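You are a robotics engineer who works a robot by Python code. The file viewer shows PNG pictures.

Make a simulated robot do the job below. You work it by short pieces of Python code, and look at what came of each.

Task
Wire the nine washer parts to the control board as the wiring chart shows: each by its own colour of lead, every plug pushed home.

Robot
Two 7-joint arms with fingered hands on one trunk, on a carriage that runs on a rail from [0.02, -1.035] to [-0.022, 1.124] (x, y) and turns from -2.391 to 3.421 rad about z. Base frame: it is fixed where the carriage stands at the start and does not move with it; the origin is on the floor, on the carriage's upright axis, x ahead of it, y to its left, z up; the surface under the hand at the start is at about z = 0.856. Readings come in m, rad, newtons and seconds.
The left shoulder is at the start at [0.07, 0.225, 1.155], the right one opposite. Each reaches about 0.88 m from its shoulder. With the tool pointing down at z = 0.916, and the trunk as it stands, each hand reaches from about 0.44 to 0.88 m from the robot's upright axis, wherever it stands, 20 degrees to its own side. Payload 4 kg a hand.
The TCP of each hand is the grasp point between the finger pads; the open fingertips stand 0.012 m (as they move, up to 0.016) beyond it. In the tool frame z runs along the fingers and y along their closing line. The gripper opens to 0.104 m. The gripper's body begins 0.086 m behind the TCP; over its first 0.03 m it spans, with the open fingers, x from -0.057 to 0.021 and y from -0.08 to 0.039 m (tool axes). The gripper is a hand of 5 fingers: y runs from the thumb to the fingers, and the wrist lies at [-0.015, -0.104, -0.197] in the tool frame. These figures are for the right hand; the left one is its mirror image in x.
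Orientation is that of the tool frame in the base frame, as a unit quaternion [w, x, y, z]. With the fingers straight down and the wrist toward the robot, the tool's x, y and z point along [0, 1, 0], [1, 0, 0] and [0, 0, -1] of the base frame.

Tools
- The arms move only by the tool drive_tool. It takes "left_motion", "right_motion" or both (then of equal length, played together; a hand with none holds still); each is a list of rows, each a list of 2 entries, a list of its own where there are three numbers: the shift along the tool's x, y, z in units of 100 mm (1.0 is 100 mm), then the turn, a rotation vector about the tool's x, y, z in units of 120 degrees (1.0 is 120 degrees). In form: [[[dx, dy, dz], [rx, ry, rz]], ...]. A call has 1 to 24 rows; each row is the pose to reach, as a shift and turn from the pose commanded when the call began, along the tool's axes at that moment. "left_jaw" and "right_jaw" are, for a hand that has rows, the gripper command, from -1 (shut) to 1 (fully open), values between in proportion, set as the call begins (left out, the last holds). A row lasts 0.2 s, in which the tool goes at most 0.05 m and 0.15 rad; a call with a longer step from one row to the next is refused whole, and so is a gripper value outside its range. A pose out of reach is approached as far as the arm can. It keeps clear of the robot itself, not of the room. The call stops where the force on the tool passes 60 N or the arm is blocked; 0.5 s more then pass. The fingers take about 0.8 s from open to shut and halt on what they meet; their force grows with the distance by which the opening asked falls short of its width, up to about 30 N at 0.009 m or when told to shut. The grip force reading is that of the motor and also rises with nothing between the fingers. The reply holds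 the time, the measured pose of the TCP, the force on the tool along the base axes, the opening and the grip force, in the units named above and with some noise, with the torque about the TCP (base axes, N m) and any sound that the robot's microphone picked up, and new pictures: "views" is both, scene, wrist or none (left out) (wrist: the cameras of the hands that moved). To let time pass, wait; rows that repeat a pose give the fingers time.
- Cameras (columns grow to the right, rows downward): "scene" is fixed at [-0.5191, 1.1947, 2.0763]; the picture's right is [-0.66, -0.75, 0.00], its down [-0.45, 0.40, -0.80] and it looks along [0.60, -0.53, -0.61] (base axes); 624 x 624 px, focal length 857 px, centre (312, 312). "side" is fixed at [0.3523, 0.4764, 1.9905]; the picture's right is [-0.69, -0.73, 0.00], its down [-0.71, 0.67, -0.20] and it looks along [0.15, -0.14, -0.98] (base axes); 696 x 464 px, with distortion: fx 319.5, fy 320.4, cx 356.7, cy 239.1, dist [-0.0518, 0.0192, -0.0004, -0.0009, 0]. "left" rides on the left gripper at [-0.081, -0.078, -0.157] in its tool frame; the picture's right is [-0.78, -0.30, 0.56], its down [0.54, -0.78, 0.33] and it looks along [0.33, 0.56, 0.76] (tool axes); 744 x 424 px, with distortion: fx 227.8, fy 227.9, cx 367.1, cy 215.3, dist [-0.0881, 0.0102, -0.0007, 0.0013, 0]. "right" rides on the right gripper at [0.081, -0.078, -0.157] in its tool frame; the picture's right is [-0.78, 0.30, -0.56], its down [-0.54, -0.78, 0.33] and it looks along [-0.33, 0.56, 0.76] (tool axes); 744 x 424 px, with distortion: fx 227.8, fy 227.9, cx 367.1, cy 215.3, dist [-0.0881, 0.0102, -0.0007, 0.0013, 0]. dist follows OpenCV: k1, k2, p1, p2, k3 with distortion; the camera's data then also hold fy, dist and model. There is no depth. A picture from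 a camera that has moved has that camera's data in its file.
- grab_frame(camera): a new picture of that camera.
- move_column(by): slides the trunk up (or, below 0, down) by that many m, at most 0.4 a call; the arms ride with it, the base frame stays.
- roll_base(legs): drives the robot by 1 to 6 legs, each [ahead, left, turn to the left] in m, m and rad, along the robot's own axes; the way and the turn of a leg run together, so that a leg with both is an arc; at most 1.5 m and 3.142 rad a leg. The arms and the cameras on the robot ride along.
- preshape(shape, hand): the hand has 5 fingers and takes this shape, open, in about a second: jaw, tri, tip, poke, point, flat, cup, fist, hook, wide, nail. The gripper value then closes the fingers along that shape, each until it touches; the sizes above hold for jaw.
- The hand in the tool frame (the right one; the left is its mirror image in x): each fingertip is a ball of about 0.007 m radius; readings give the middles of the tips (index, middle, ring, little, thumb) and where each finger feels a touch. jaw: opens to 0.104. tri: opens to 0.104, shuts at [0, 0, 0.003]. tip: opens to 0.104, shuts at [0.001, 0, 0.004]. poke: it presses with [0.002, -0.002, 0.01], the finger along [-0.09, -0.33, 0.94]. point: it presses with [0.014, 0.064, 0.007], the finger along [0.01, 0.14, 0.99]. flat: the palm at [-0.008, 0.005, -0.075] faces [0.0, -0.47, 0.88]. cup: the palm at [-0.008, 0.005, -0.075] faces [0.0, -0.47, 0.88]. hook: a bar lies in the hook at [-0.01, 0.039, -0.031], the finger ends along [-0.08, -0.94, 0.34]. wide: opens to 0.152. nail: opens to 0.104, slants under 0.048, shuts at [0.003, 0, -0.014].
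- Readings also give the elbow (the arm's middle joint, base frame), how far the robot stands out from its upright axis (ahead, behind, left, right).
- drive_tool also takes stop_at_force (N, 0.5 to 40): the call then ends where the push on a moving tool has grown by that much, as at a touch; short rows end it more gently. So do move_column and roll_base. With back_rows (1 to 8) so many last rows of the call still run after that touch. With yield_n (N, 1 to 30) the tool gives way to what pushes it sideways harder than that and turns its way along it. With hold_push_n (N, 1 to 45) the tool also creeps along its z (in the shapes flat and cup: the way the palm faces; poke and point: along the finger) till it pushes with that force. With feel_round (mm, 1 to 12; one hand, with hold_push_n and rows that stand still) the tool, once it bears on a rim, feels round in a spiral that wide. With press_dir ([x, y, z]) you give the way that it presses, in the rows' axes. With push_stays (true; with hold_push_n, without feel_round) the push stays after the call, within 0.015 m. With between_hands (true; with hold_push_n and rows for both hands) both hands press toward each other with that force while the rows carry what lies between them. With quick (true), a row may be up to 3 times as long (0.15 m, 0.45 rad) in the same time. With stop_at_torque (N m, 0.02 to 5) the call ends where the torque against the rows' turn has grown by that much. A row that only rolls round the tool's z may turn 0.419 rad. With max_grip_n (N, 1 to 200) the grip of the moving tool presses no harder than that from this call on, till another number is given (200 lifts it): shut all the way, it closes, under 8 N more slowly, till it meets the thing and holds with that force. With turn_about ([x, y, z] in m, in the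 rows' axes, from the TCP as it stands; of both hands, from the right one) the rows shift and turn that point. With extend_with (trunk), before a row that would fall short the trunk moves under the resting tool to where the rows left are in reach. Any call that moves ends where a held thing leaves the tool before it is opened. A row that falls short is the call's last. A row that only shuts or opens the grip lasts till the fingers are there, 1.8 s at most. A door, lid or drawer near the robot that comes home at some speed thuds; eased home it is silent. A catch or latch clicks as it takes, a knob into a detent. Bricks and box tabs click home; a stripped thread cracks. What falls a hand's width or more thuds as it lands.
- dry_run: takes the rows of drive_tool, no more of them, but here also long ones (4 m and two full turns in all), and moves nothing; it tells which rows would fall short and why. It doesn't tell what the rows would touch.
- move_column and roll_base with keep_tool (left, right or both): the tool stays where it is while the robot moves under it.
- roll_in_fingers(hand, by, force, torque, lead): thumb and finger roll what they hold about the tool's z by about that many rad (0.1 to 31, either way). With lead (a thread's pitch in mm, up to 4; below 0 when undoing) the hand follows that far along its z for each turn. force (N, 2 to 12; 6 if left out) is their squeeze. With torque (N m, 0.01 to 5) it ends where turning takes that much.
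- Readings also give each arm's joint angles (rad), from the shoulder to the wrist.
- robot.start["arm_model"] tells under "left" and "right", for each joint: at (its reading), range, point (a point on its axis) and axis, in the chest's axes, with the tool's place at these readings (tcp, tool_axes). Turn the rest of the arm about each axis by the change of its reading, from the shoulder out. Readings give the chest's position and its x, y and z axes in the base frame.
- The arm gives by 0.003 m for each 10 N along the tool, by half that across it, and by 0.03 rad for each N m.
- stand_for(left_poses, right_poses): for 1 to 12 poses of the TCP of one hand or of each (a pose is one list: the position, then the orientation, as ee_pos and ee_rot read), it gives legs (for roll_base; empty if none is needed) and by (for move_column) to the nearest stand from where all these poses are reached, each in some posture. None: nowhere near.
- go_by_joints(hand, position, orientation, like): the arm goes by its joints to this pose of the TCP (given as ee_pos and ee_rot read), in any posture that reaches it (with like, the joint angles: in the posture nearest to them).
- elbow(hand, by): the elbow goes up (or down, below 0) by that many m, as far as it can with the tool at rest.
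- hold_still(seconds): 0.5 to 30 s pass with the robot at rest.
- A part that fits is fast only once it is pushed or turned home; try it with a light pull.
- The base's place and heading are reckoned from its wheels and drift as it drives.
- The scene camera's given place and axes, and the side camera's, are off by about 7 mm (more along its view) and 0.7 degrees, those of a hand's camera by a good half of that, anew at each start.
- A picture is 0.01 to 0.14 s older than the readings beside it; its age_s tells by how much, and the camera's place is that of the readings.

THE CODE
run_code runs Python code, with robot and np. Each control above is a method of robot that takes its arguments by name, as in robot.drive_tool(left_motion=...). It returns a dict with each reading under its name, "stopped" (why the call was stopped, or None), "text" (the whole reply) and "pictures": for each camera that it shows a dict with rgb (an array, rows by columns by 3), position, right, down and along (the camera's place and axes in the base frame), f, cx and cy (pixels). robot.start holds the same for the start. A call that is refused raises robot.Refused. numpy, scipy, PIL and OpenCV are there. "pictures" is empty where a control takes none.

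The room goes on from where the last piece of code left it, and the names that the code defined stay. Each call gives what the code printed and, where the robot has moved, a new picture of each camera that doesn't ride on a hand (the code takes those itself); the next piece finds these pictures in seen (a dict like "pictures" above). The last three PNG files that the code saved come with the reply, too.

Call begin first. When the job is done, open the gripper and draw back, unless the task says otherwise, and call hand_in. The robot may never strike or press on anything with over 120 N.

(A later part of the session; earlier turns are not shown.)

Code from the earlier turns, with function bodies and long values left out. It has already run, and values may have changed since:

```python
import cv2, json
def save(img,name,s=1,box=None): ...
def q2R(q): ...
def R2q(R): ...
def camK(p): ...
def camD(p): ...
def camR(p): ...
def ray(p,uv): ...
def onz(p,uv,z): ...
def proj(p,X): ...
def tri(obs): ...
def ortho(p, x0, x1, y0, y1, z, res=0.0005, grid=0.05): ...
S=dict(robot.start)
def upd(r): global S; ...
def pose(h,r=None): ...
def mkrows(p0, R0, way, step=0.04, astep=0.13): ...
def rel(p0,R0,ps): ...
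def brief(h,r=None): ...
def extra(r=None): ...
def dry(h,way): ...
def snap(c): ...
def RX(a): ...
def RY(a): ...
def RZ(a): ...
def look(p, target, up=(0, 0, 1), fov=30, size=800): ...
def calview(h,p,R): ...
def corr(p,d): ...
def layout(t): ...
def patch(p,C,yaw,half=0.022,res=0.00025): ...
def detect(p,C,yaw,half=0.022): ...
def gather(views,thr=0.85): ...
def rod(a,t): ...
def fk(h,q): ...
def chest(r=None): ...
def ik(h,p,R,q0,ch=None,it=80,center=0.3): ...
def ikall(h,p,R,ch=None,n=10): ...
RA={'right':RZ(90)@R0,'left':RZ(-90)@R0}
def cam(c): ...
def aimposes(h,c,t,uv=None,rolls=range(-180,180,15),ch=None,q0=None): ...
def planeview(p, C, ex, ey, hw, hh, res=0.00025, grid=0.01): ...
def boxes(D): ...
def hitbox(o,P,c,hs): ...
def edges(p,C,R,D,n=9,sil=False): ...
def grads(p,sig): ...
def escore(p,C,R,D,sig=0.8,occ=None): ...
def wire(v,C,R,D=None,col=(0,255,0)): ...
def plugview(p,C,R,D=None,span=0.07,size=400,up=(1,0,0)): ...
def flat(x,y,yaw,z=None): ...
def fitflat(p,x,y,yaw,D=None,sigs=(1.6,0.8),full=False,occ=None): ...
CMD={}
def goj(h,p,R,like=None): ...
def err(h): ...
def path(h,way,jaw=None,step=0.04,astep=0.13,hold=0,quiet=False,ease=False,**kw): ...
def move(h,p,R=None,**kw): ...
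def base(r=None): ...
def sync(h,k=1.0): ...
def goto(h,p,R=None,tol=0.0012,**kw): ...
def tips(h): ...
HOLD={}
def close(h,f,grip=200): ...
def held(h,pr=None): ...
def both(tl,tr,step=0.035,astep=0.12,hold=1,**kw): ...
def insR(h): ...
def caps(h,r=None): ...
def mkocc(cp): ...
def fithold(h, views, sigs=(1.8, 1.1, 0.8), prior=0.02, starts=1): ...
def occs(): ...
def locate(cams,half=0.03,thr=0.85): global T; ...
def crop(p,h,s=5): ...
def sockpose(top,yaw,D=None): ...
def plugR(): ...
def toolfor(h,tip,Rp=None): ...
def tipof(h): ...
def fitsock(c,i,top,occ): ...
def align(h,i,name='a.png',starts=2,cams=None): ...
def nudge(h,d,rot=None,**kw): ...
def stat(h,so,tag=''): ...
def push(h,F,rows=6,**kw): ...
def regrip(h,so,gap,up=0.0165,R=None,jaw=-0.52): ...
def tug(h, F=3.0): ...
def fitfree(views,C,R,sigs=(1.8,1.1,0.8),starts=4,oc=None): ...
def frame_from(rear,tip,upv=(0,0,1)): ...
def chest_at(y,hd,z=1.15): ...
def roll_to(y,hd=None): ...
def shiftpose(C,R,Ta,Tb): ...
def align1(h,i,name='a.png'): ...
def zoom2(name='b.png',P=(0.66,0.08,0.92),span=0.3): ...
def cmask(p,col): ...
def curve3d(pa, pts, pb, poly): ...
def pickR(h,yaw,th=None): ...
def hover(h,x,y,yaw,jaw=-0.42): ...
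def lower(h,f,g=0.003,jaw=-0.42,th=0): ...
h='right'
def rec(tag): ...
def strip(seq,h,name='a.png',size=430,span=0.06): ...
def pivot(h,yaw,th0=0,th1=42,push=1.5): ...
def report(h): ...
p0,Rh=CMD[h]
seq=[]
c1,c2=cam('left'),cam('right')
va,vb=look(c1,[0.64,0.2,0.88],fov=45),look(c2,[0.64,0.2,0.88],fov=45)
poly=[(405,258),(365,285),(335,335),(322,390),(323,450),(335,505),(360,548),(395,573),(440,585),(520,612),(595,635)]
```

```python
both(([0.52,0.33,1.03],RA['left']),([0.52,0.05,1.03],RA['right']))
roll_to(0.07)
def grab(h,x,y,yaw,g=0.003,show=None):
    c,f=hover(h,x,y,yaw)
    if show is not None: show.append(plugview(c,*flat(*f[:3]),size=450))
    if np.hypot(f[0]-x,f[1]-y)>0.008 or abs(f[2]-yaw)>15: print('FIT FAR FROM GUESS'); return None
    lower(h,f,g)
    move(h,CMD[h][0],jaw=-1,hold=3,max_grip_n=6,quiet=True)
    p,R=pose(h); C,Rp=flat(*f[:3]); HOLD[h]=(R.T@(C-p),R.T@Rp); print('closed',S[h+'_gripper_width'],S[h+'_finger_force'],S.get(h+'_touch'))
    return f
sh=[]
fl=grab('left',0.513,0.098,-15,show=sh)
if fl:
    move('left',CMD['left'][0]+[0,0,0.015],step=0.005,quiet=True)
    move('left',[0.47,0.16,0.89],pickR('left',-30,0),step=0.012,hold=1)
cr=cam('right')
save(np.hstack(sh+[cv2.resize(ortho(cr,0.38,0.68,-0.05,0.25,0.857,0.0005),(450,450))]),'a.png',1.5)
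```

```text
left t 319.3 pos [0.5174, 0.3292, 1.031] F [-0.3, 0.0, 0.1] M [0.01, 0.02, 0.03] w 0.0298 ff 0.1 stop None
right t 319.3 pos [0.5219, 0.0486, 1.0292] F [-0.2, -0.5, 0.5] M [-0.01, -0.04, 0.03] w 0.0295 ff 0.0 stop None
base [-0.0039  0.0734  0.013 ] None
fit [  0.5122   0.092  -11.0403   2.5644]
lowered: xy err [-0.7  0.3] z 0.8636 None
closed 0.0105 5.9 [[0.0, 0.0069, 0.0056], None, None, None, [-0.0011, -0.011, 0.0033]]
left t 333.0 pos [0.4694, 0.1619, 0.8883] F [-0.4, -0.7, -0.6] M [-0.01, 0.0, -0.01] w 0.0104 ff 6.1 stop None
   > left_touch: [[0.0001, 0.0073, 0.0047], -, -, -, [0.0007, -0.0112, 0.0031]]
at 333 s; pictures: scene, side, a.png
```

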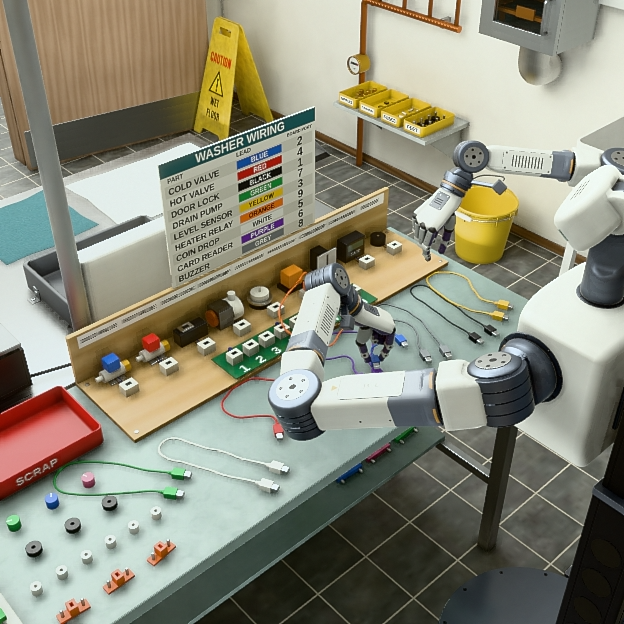

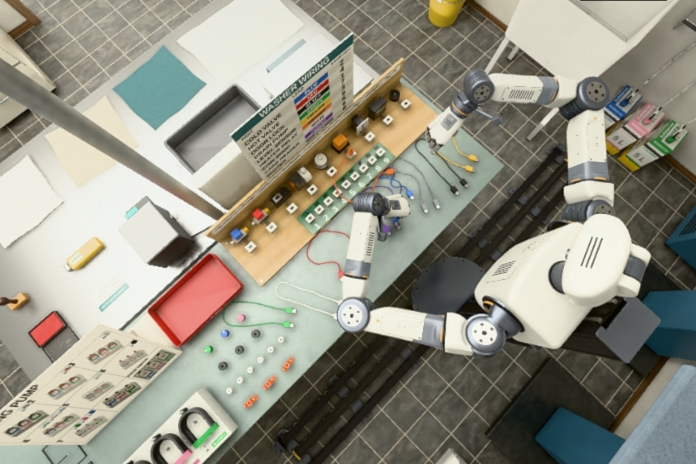

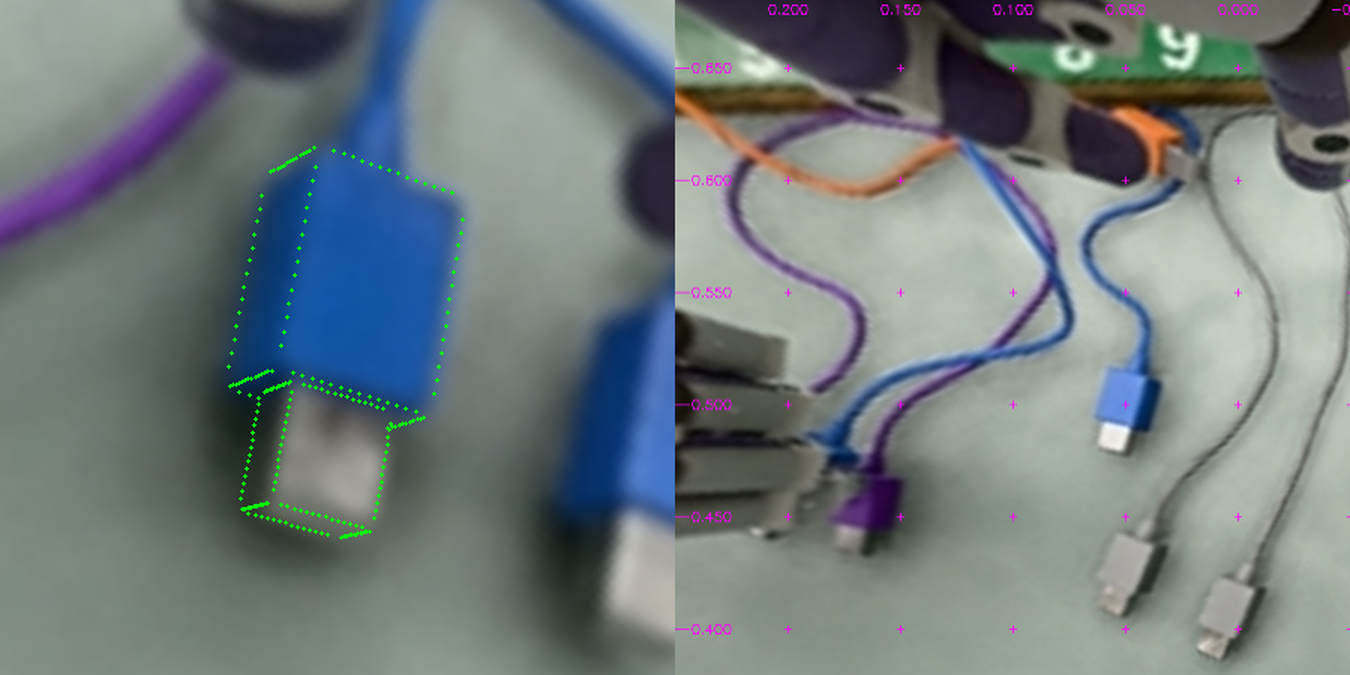

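```python
sh=[]
fr2=grab('right',0.502,0.050,-13,show=sh)
if fr2:
    move('right',CMD['right'][0]+[0,0,0.02],step=0.005,quiet=True)
    both(([0.385,0.17,0.885],pickR('left',-20,0)),([0.41,0.065,0.89],pickR('right',0,0)),step=0.012)
cr=cam('right'); cl=cam('left')
save(np.hstack([ortho(c,0.33,0.68,-0.05,0.3,0.857,0.0005) for c in(cl,cr)]),'a.png')
zoom2(P=(0.52,0.1,0.86),span=0.35)
```

```text
fit [  0.5019   0.0502 -15.6006   2.8561]
lowered: xy err [-0.3  1.3] z 0.8627 [[0.0023, 0.0245, 0.0124], None, None, None, None]
closed 0.0146 6.2 [[0.0007, 0.0066, 0.0035], None, None, None, [-0.0005, -0.0125, 0.0032]]
left t 347.0 pos [0.3844, 0.1722, 0.8831] F [-0.1, 0.1, 0.5] M [0.0, -0.07, 0.01] w 0.0114 ff 6.2 stop None
right t 347.0 pos [0.4091, 0.0665, 0.8902] F [0.1, -1.0, -0.9] M [0.01, -0.03, 0.03] w 0.0141 ff 6.1 stop None
   > left_touch: [[-0.0015, 0.006, 0.0054], -, -, -, [0.0, -0.0125, 0.0027]]
   > right_touch: [[0.001, 0.0062, 0.0041], -, -, -, [0.0, -0.0113, 0.0018]]
at 348 s; pictures: scene, side, a.png, b.png
```

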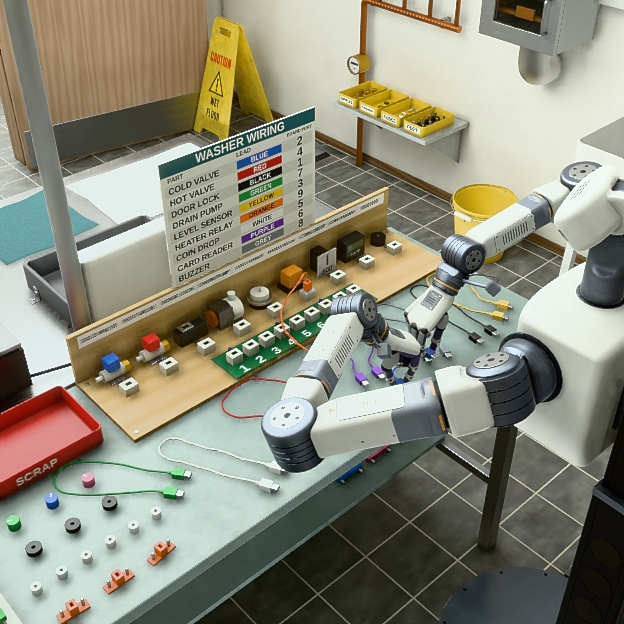

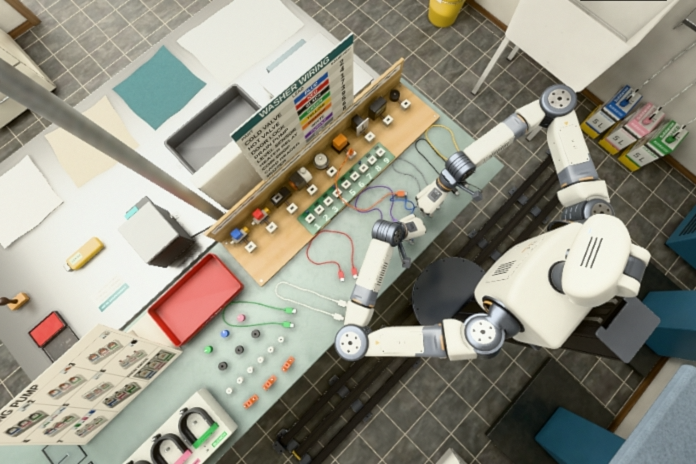

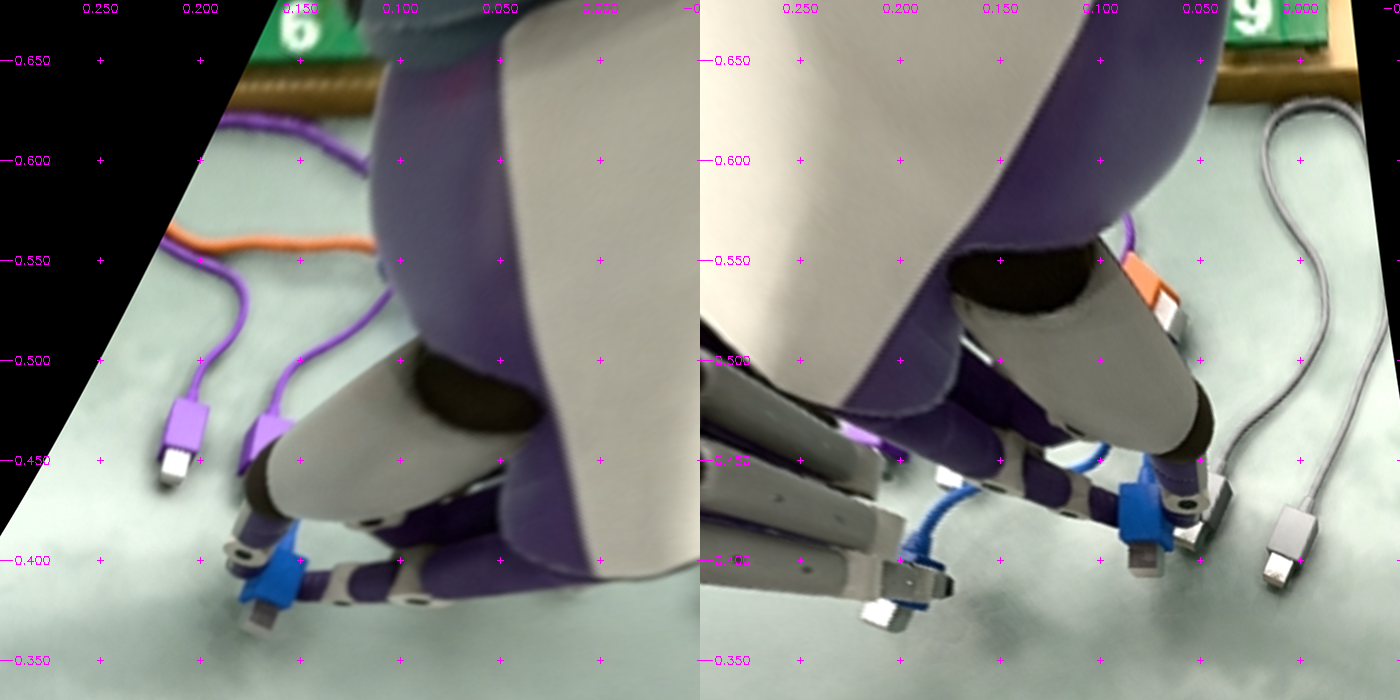

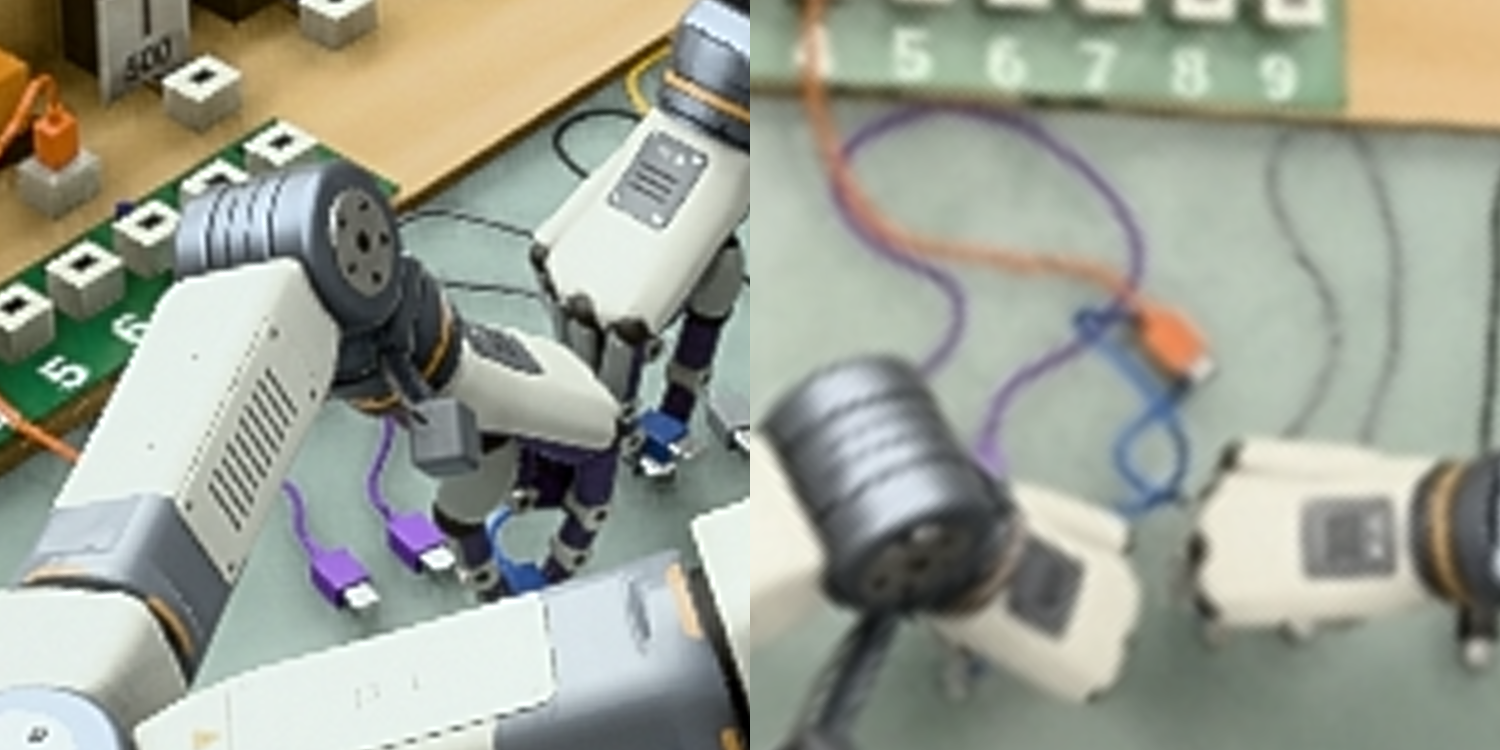

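```python
both(([0.375,0.18,0.89],pickR('left',-20,0)),([0.40,0.03,0.91],pickR('right',35,-5)),step=0.012,astep=0.1)
cr=cam('right')
save(look(cr,[0.53,0.08,0.86],fov=40)['rgb'],'a.png')
zoom2(P=(0.52,0.1,0.86),span=0.3)
```

```text
left t 350.2 pos [0.3745, 0.1809, 0.8889] F [0.0, -0.4, 0.6] M [0.0, 0.01, 0.0] w 0.011 ff 5.6 stop None
right t 350.2 pos [0.3998, 0.0296, 0.9088] F [-0.4, 0.8, 1.2] M [-0.01, -0.01, 0.0] w 0.0154 ff 5.7 stop None
   > left_touch: [[-0.0006, 0.0063, 0.0042], -, -, -, [-0.0015, -0.0117, 0.0033]]
   > right_touch: [[0.0009, 0.0083, 0.004], -, -, -, [0.0015, -0.0098, 0.0026]]
at 350 s; pictures: scene, side, a.png, b.png
```

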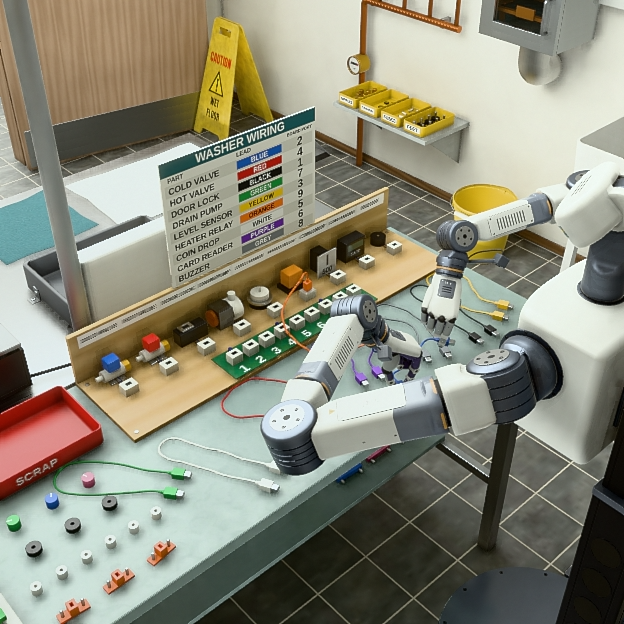

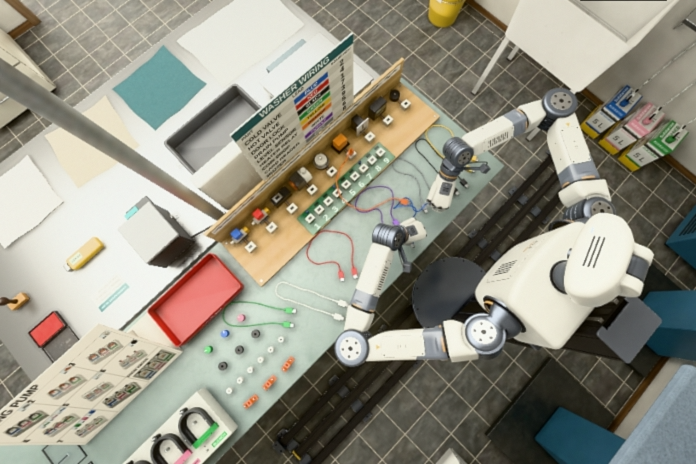

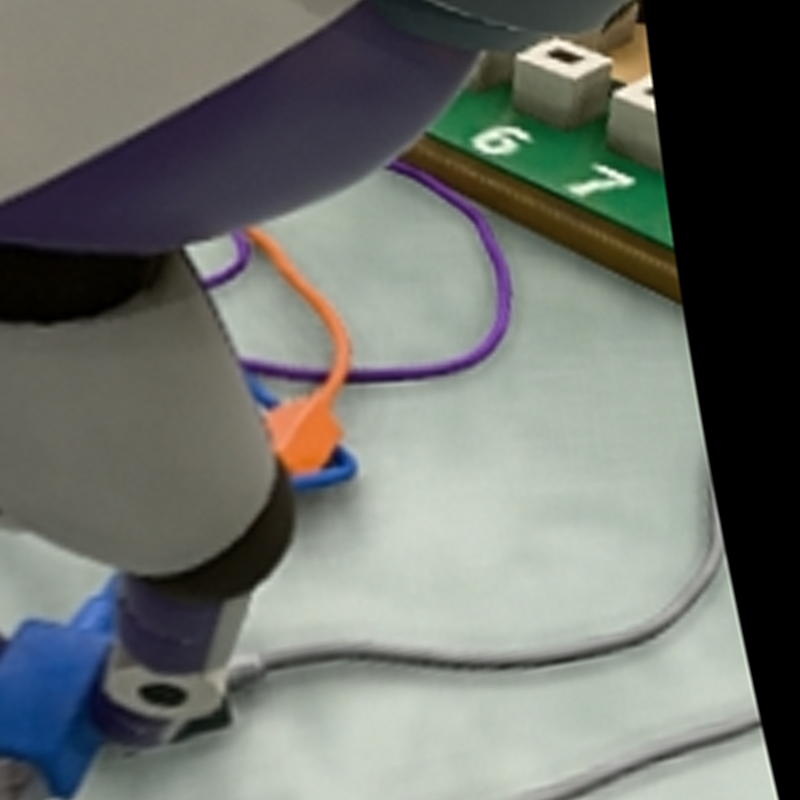

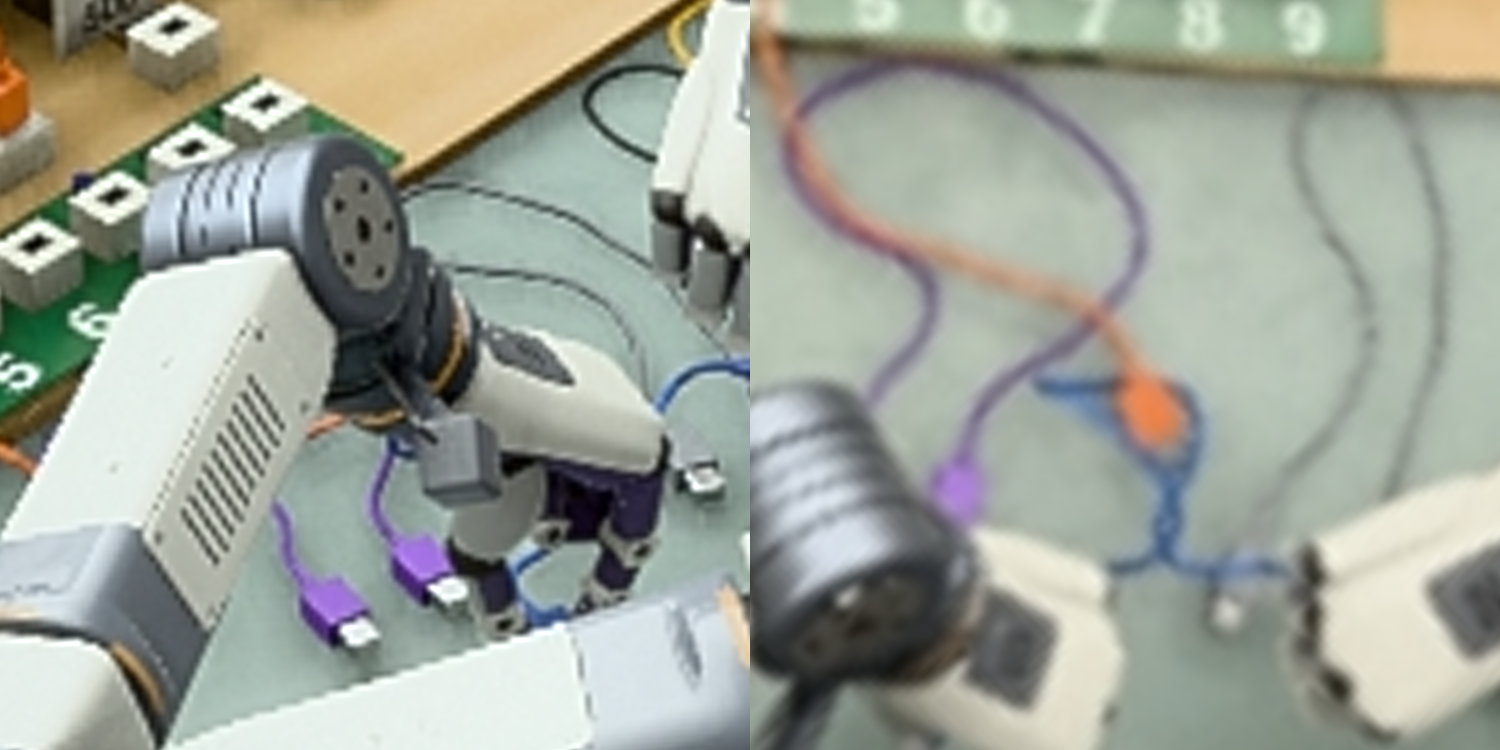

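```python
tl,tr=([0.315,0.17,0.885],pickR('left',-15,0)),([0.32,0.05,0.885],pickR('right',15,0))
print(dry('left',[tl])['text'].split('\n')[0],dry('right',[tr])['text'].split('\n')[0])
both(tl,tr,step=0.012,astep=0.1)
zoom2(P=(0.48,0.1,0.86),span=0.3)
```

```text
every row is in reach every row is in reach
left t 352.8 pos [0.316, 0.1696, 0.885] F [-0.7, -0.8, 0.0] M [-0.01, 0.05, 0.04] w 0.0109 ff 6.8 stop None
right t 352.8 pos [0.321, 0.0479, 0.8861] F [1.1, 0.9, -0.3] M [-0.01, -0.01, -0.03] w 0.0139 ff 5.8 stop None
   > left_touch: [[-0.001, 0.006, 0.0049], -, -, -, [-0.0009, -0.0121, 0.003]]
   > right_touch: [[-0.0008, 0.0083, 0.0041], -, -, -, [0.0002, -0.0107, 0.0038]]
at 353 s; pictures: scene, side, b.png
```

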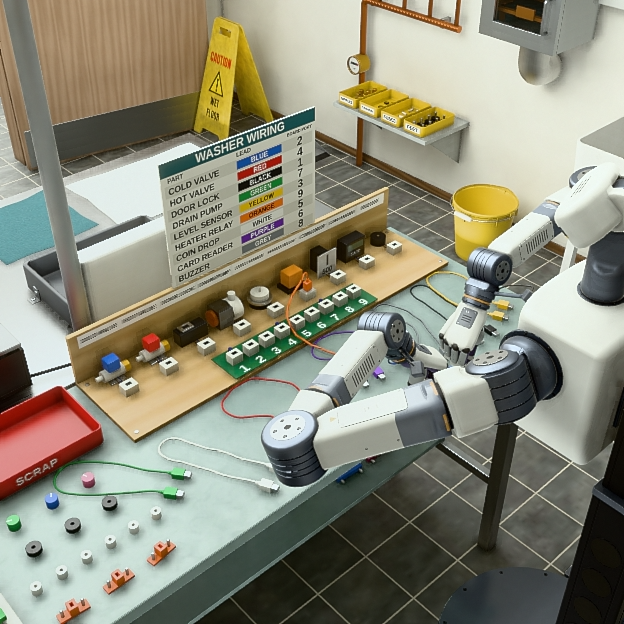

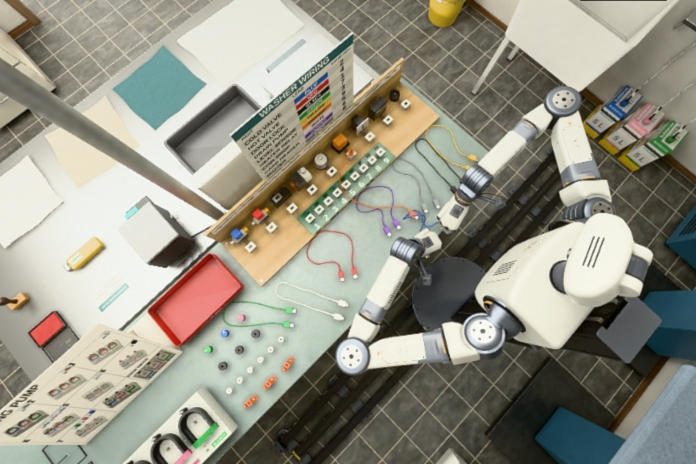

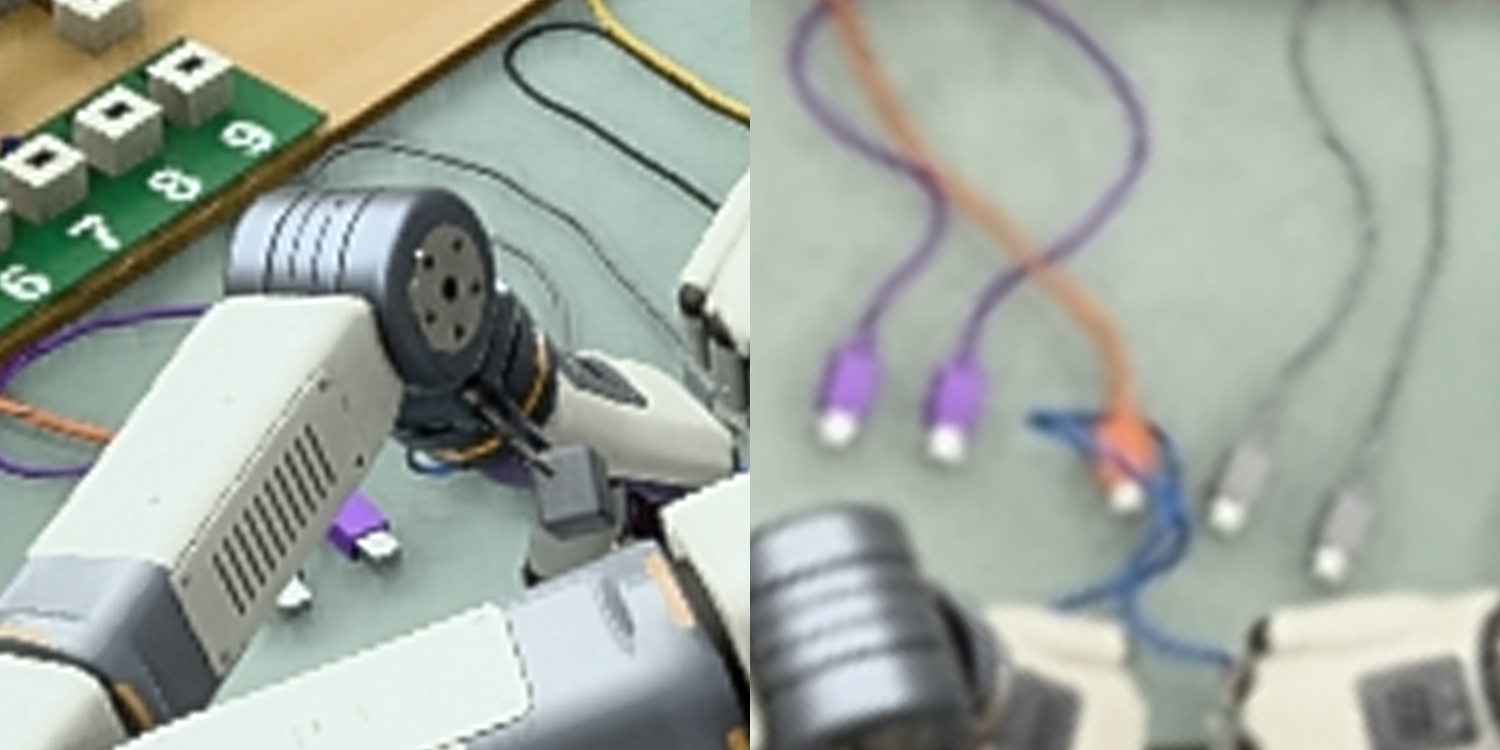

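```python
both(([0.37,0.23,0.97],pickR('left',-35,0)),([0.355,0.045,0.875],pickR('right',30,0)),step=0.012,astep=0.1)
cl=cam('left'); cr=cam('right')
save(np.hstack([look(c,[0.44,0.1,0.87],fov=45)['rgb'] for c in(cl,cr)]),'a.png')
zoom2(P=(0.46,0.1,0.87),span=0.3)
```

```text
left t 355.9 pos [0.3706, 0.2281, 0.9688] F [-0.6, -0.3, -0.2] M [0.0, 0.0, -0.01] w 0.0109 ff 6.1 stop None
right t 355.9 pos [0.3561, 0.0454, 0.8746] F [-0.3, 0.4, 0.0] M [-0.04, -0.03, 0.0] w 0.015 ff 6.1 stop None
   > left_touch: [[-0.0013, 0.0061, 0.0042], -, -, -, [-0.0013, -0.0128, 0.0021]]
   > right_touch: [[0.0008, 0.0069, 0.0038], -, -, -, [0.0013, -0.011, 0.0033]]
at 356 s; pictures: scene, side, a.png, b.png
```

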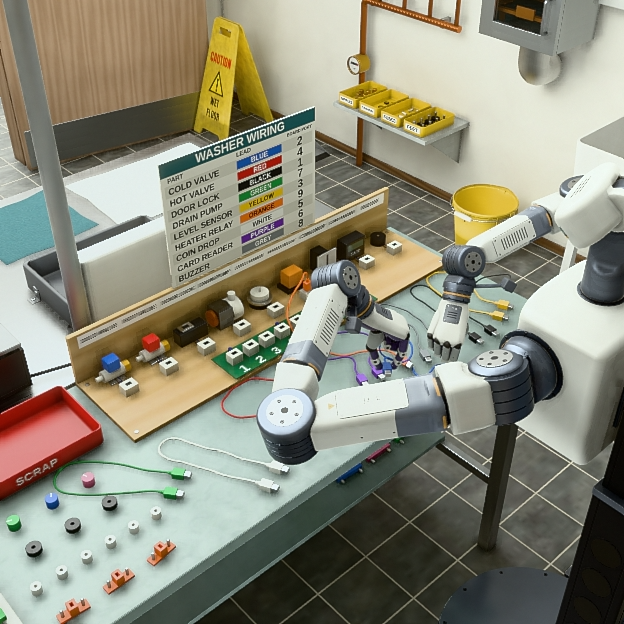

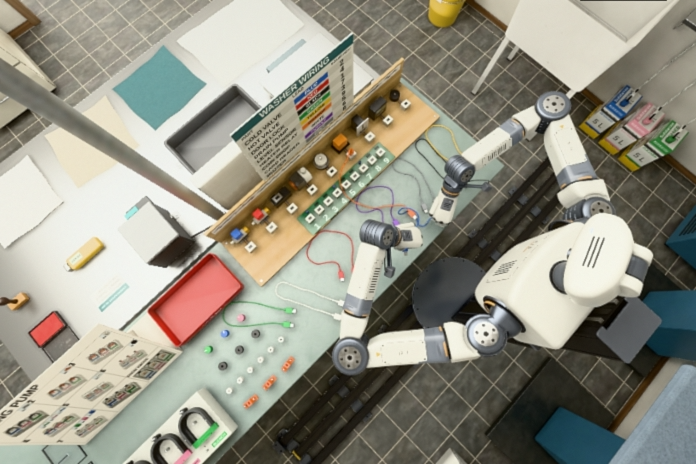

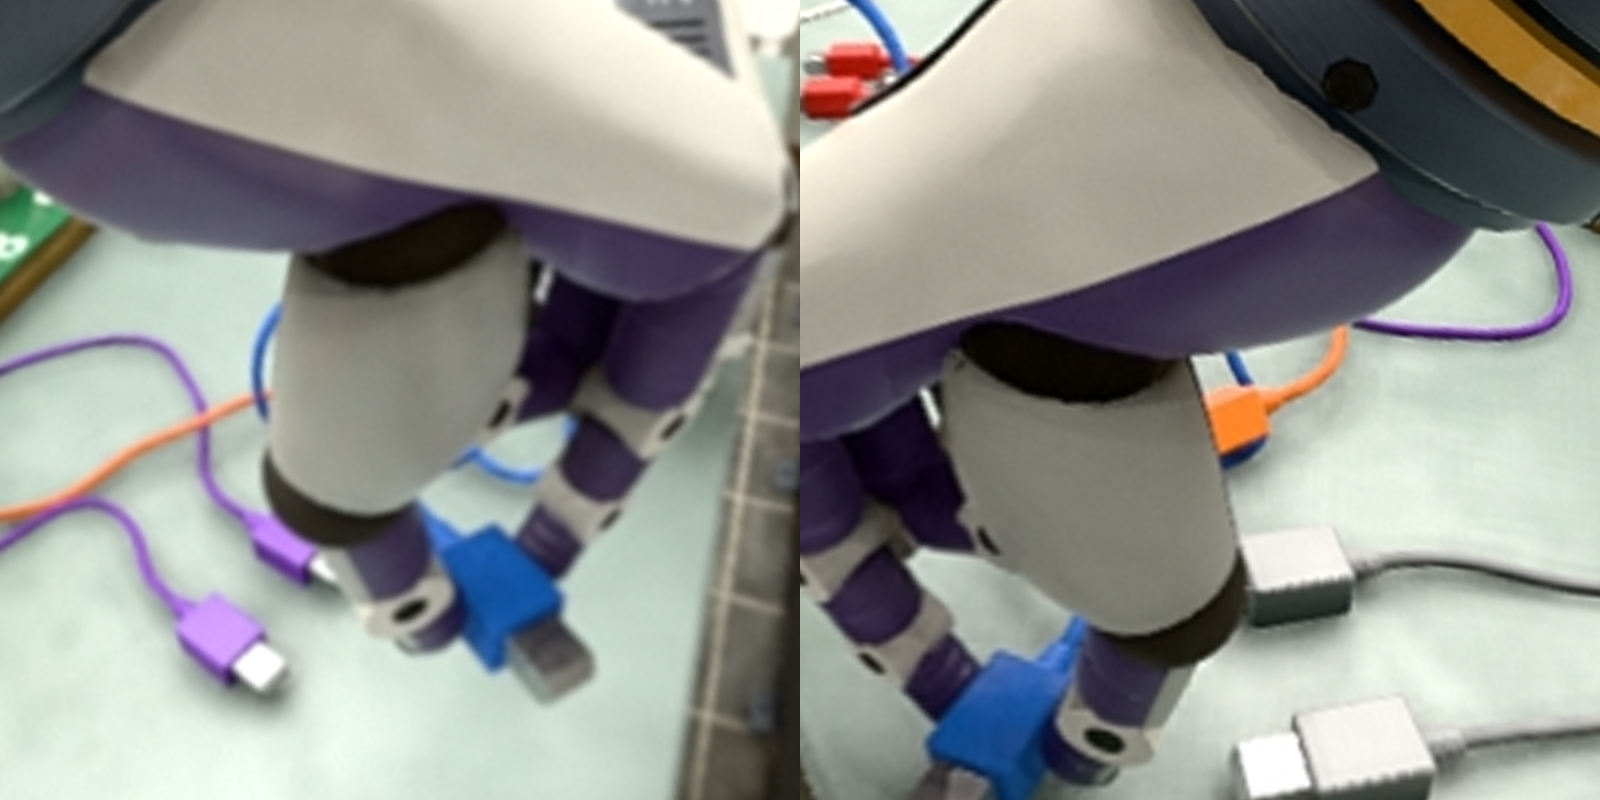

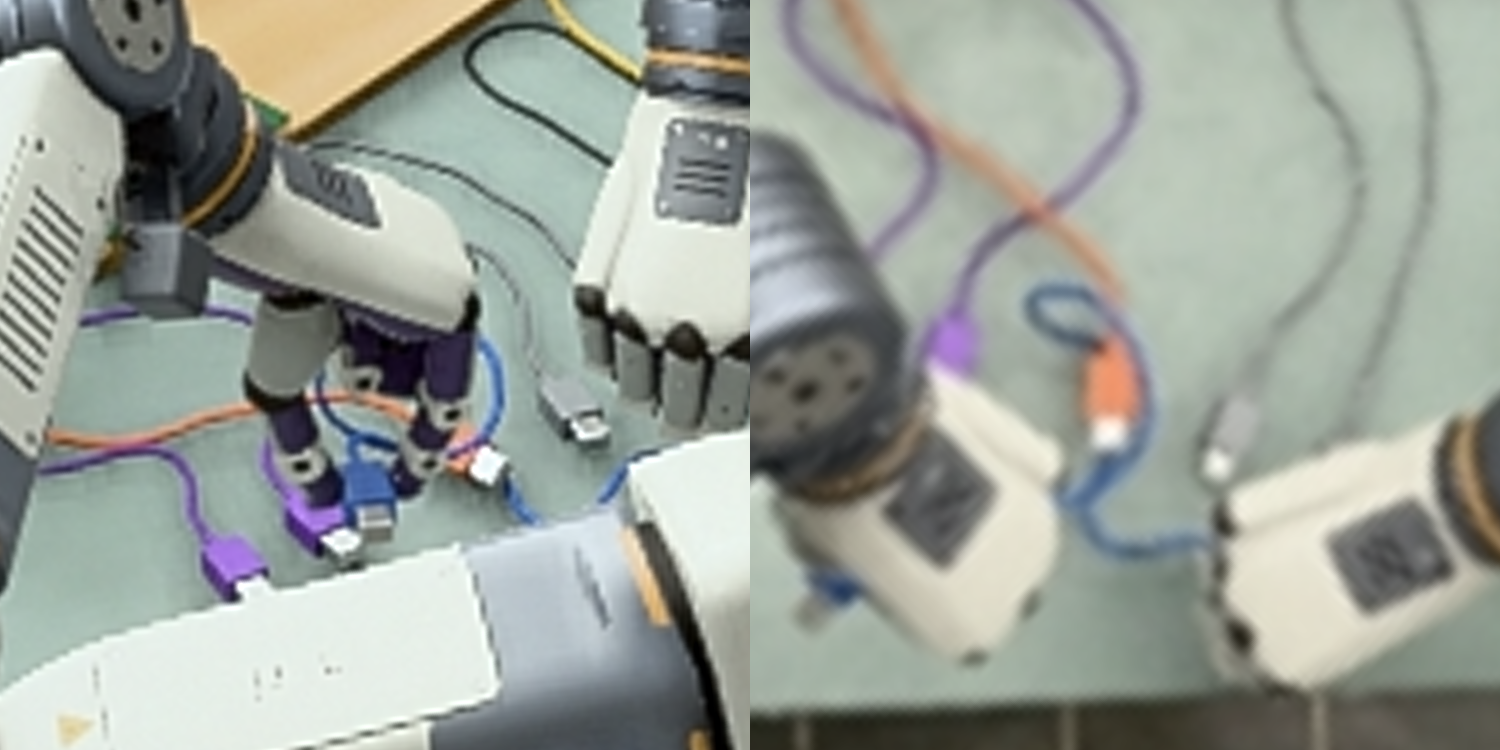

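```python
tl,tr=([0.36,0.27,1.10],RZ(-50)@RY(25)@RA['left']),([0.345,0.05,0.875],pickR('right',30,0))
print(dry('left',[tl])['text'].split('\n')[0])
both(tl,tr,step=0.012,astep=0.1)
zoom2('a.png',P=(0.44,0.12,0.92),span=0.35)
cl=cam('left'); cr=cam('right')
save(np.vstack([cl['rgb'],cr['rgb']]),'b.png',1.6)
```

```text
every row is in reach
left t 359.8 pos [0.3598, 0.27, 1.1004] F [-1.1, -1.1, 0.0] M [0.02, -0.01, 0.02] w 0.0104 ff 5.8 stop None
right t 359.8 pos [0.346, 0.05, 0.8749] F [0.1, -0.3, 0.4] M [-0.02, 0.0, 0.01] w 0.0159 ff 6.1 stop None
   > left_touch: [[-0.0017, 0.0054, 0.0051], -, -, -, [-0.0003, -0.0118, 0.003]]
   > right_touch: [[0.0006, 0.0071, 0.0044], -, -, -, [0.0009, -0.0111, 0.0028]]
at 361 s; pictures: scene, side, a.png, b.png
```

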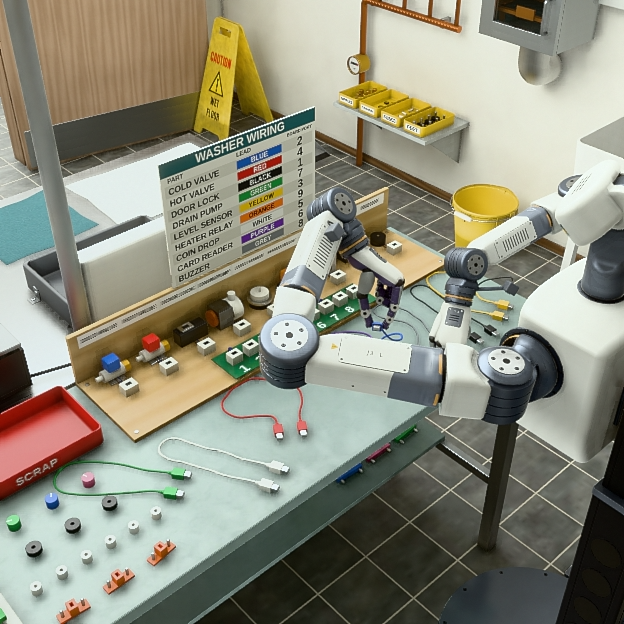

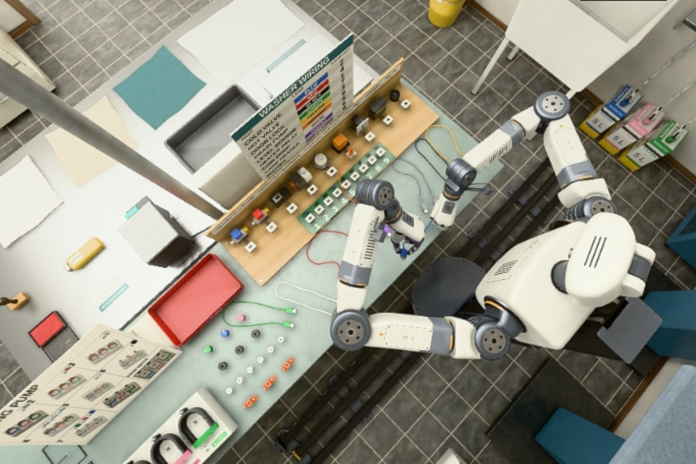

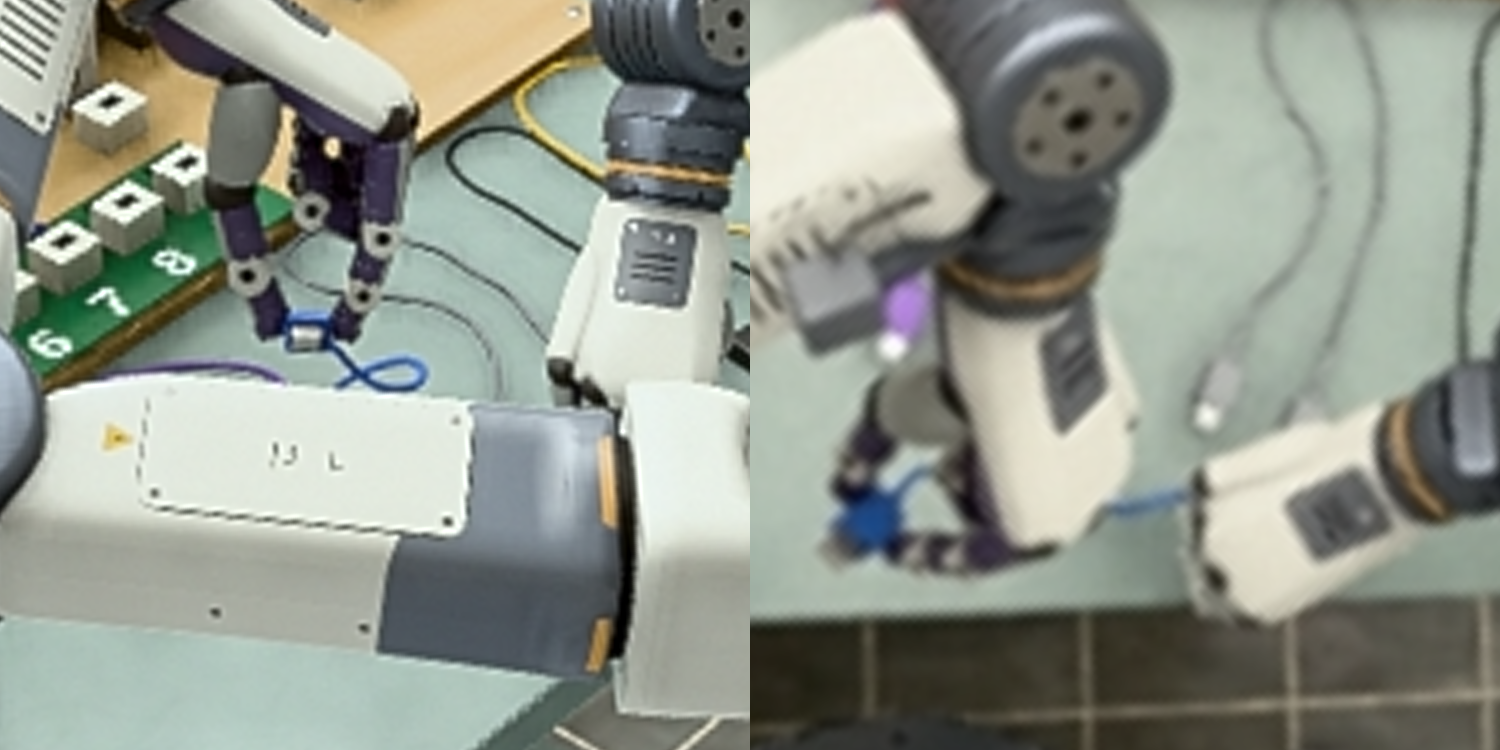

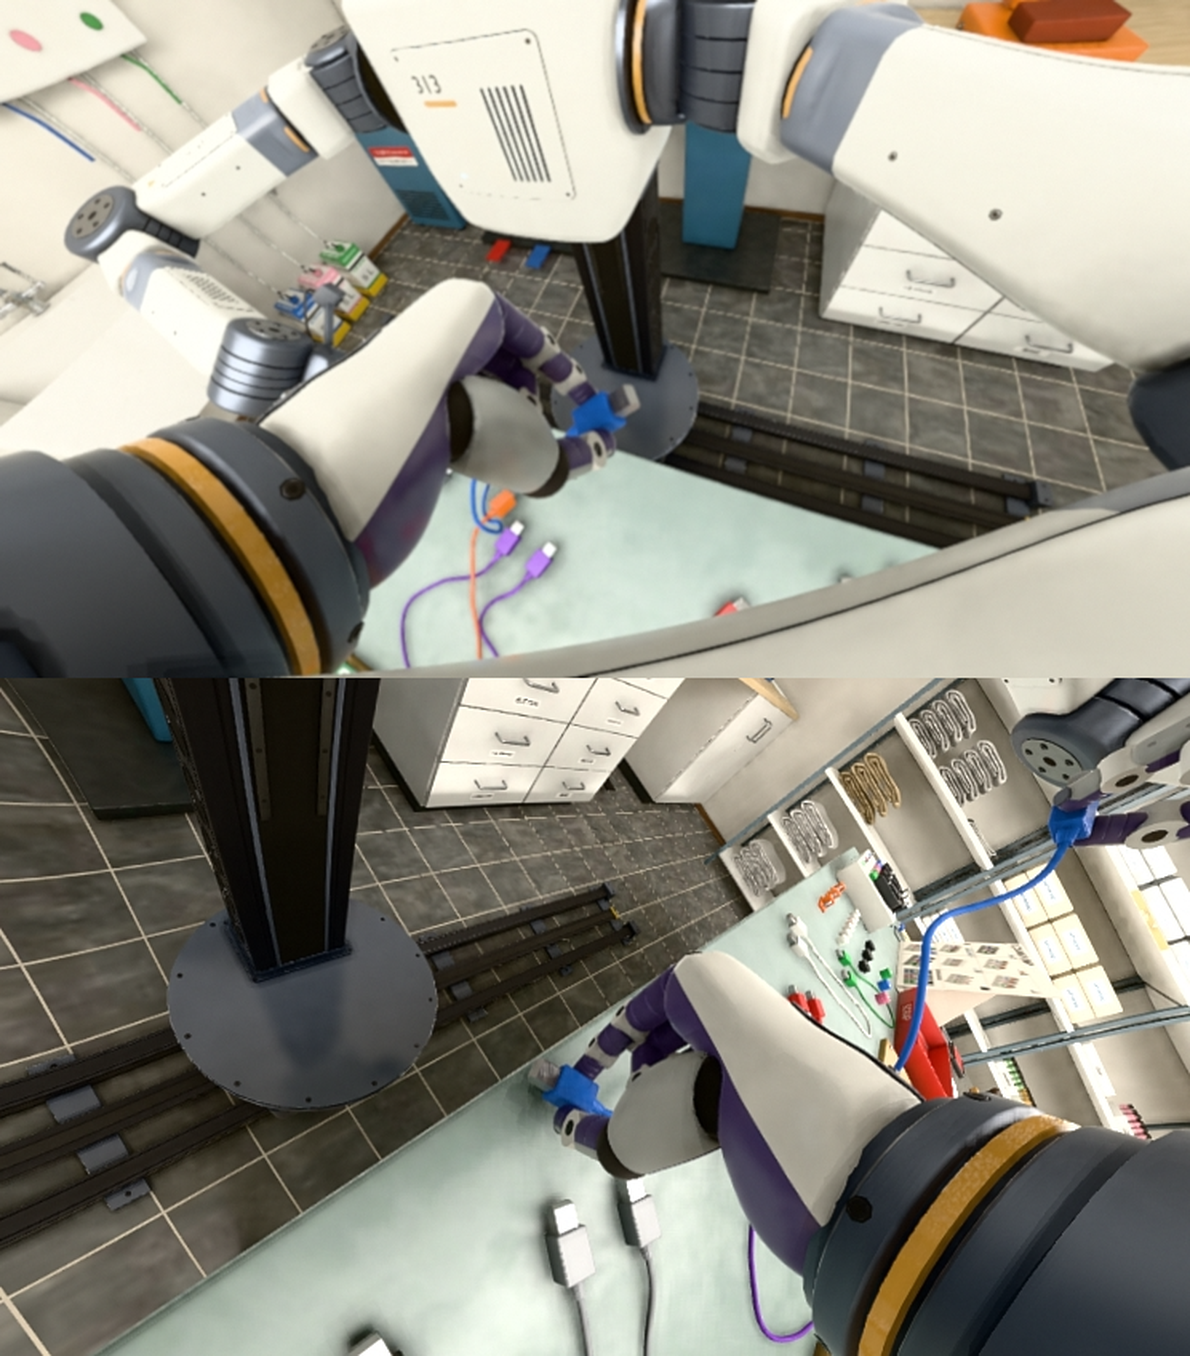

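```python
print(onz(cl,(500/1.6,505/1.6),0.856),cl['position'])
s=snap('scene')
save(np.hstack([look(cl,[0.45,0.13,0.87],(1,0,0),fov=25)['rgb'],ortho(cl,0.35,0.65,0.0,0.3,0.856,0.3/800)[:800]]),'a.png')
```

```text
[0.4245 0.1402 0.856 ] [0.4162 0.3323 1.2771]
at 361 s; pictures: a.png
```

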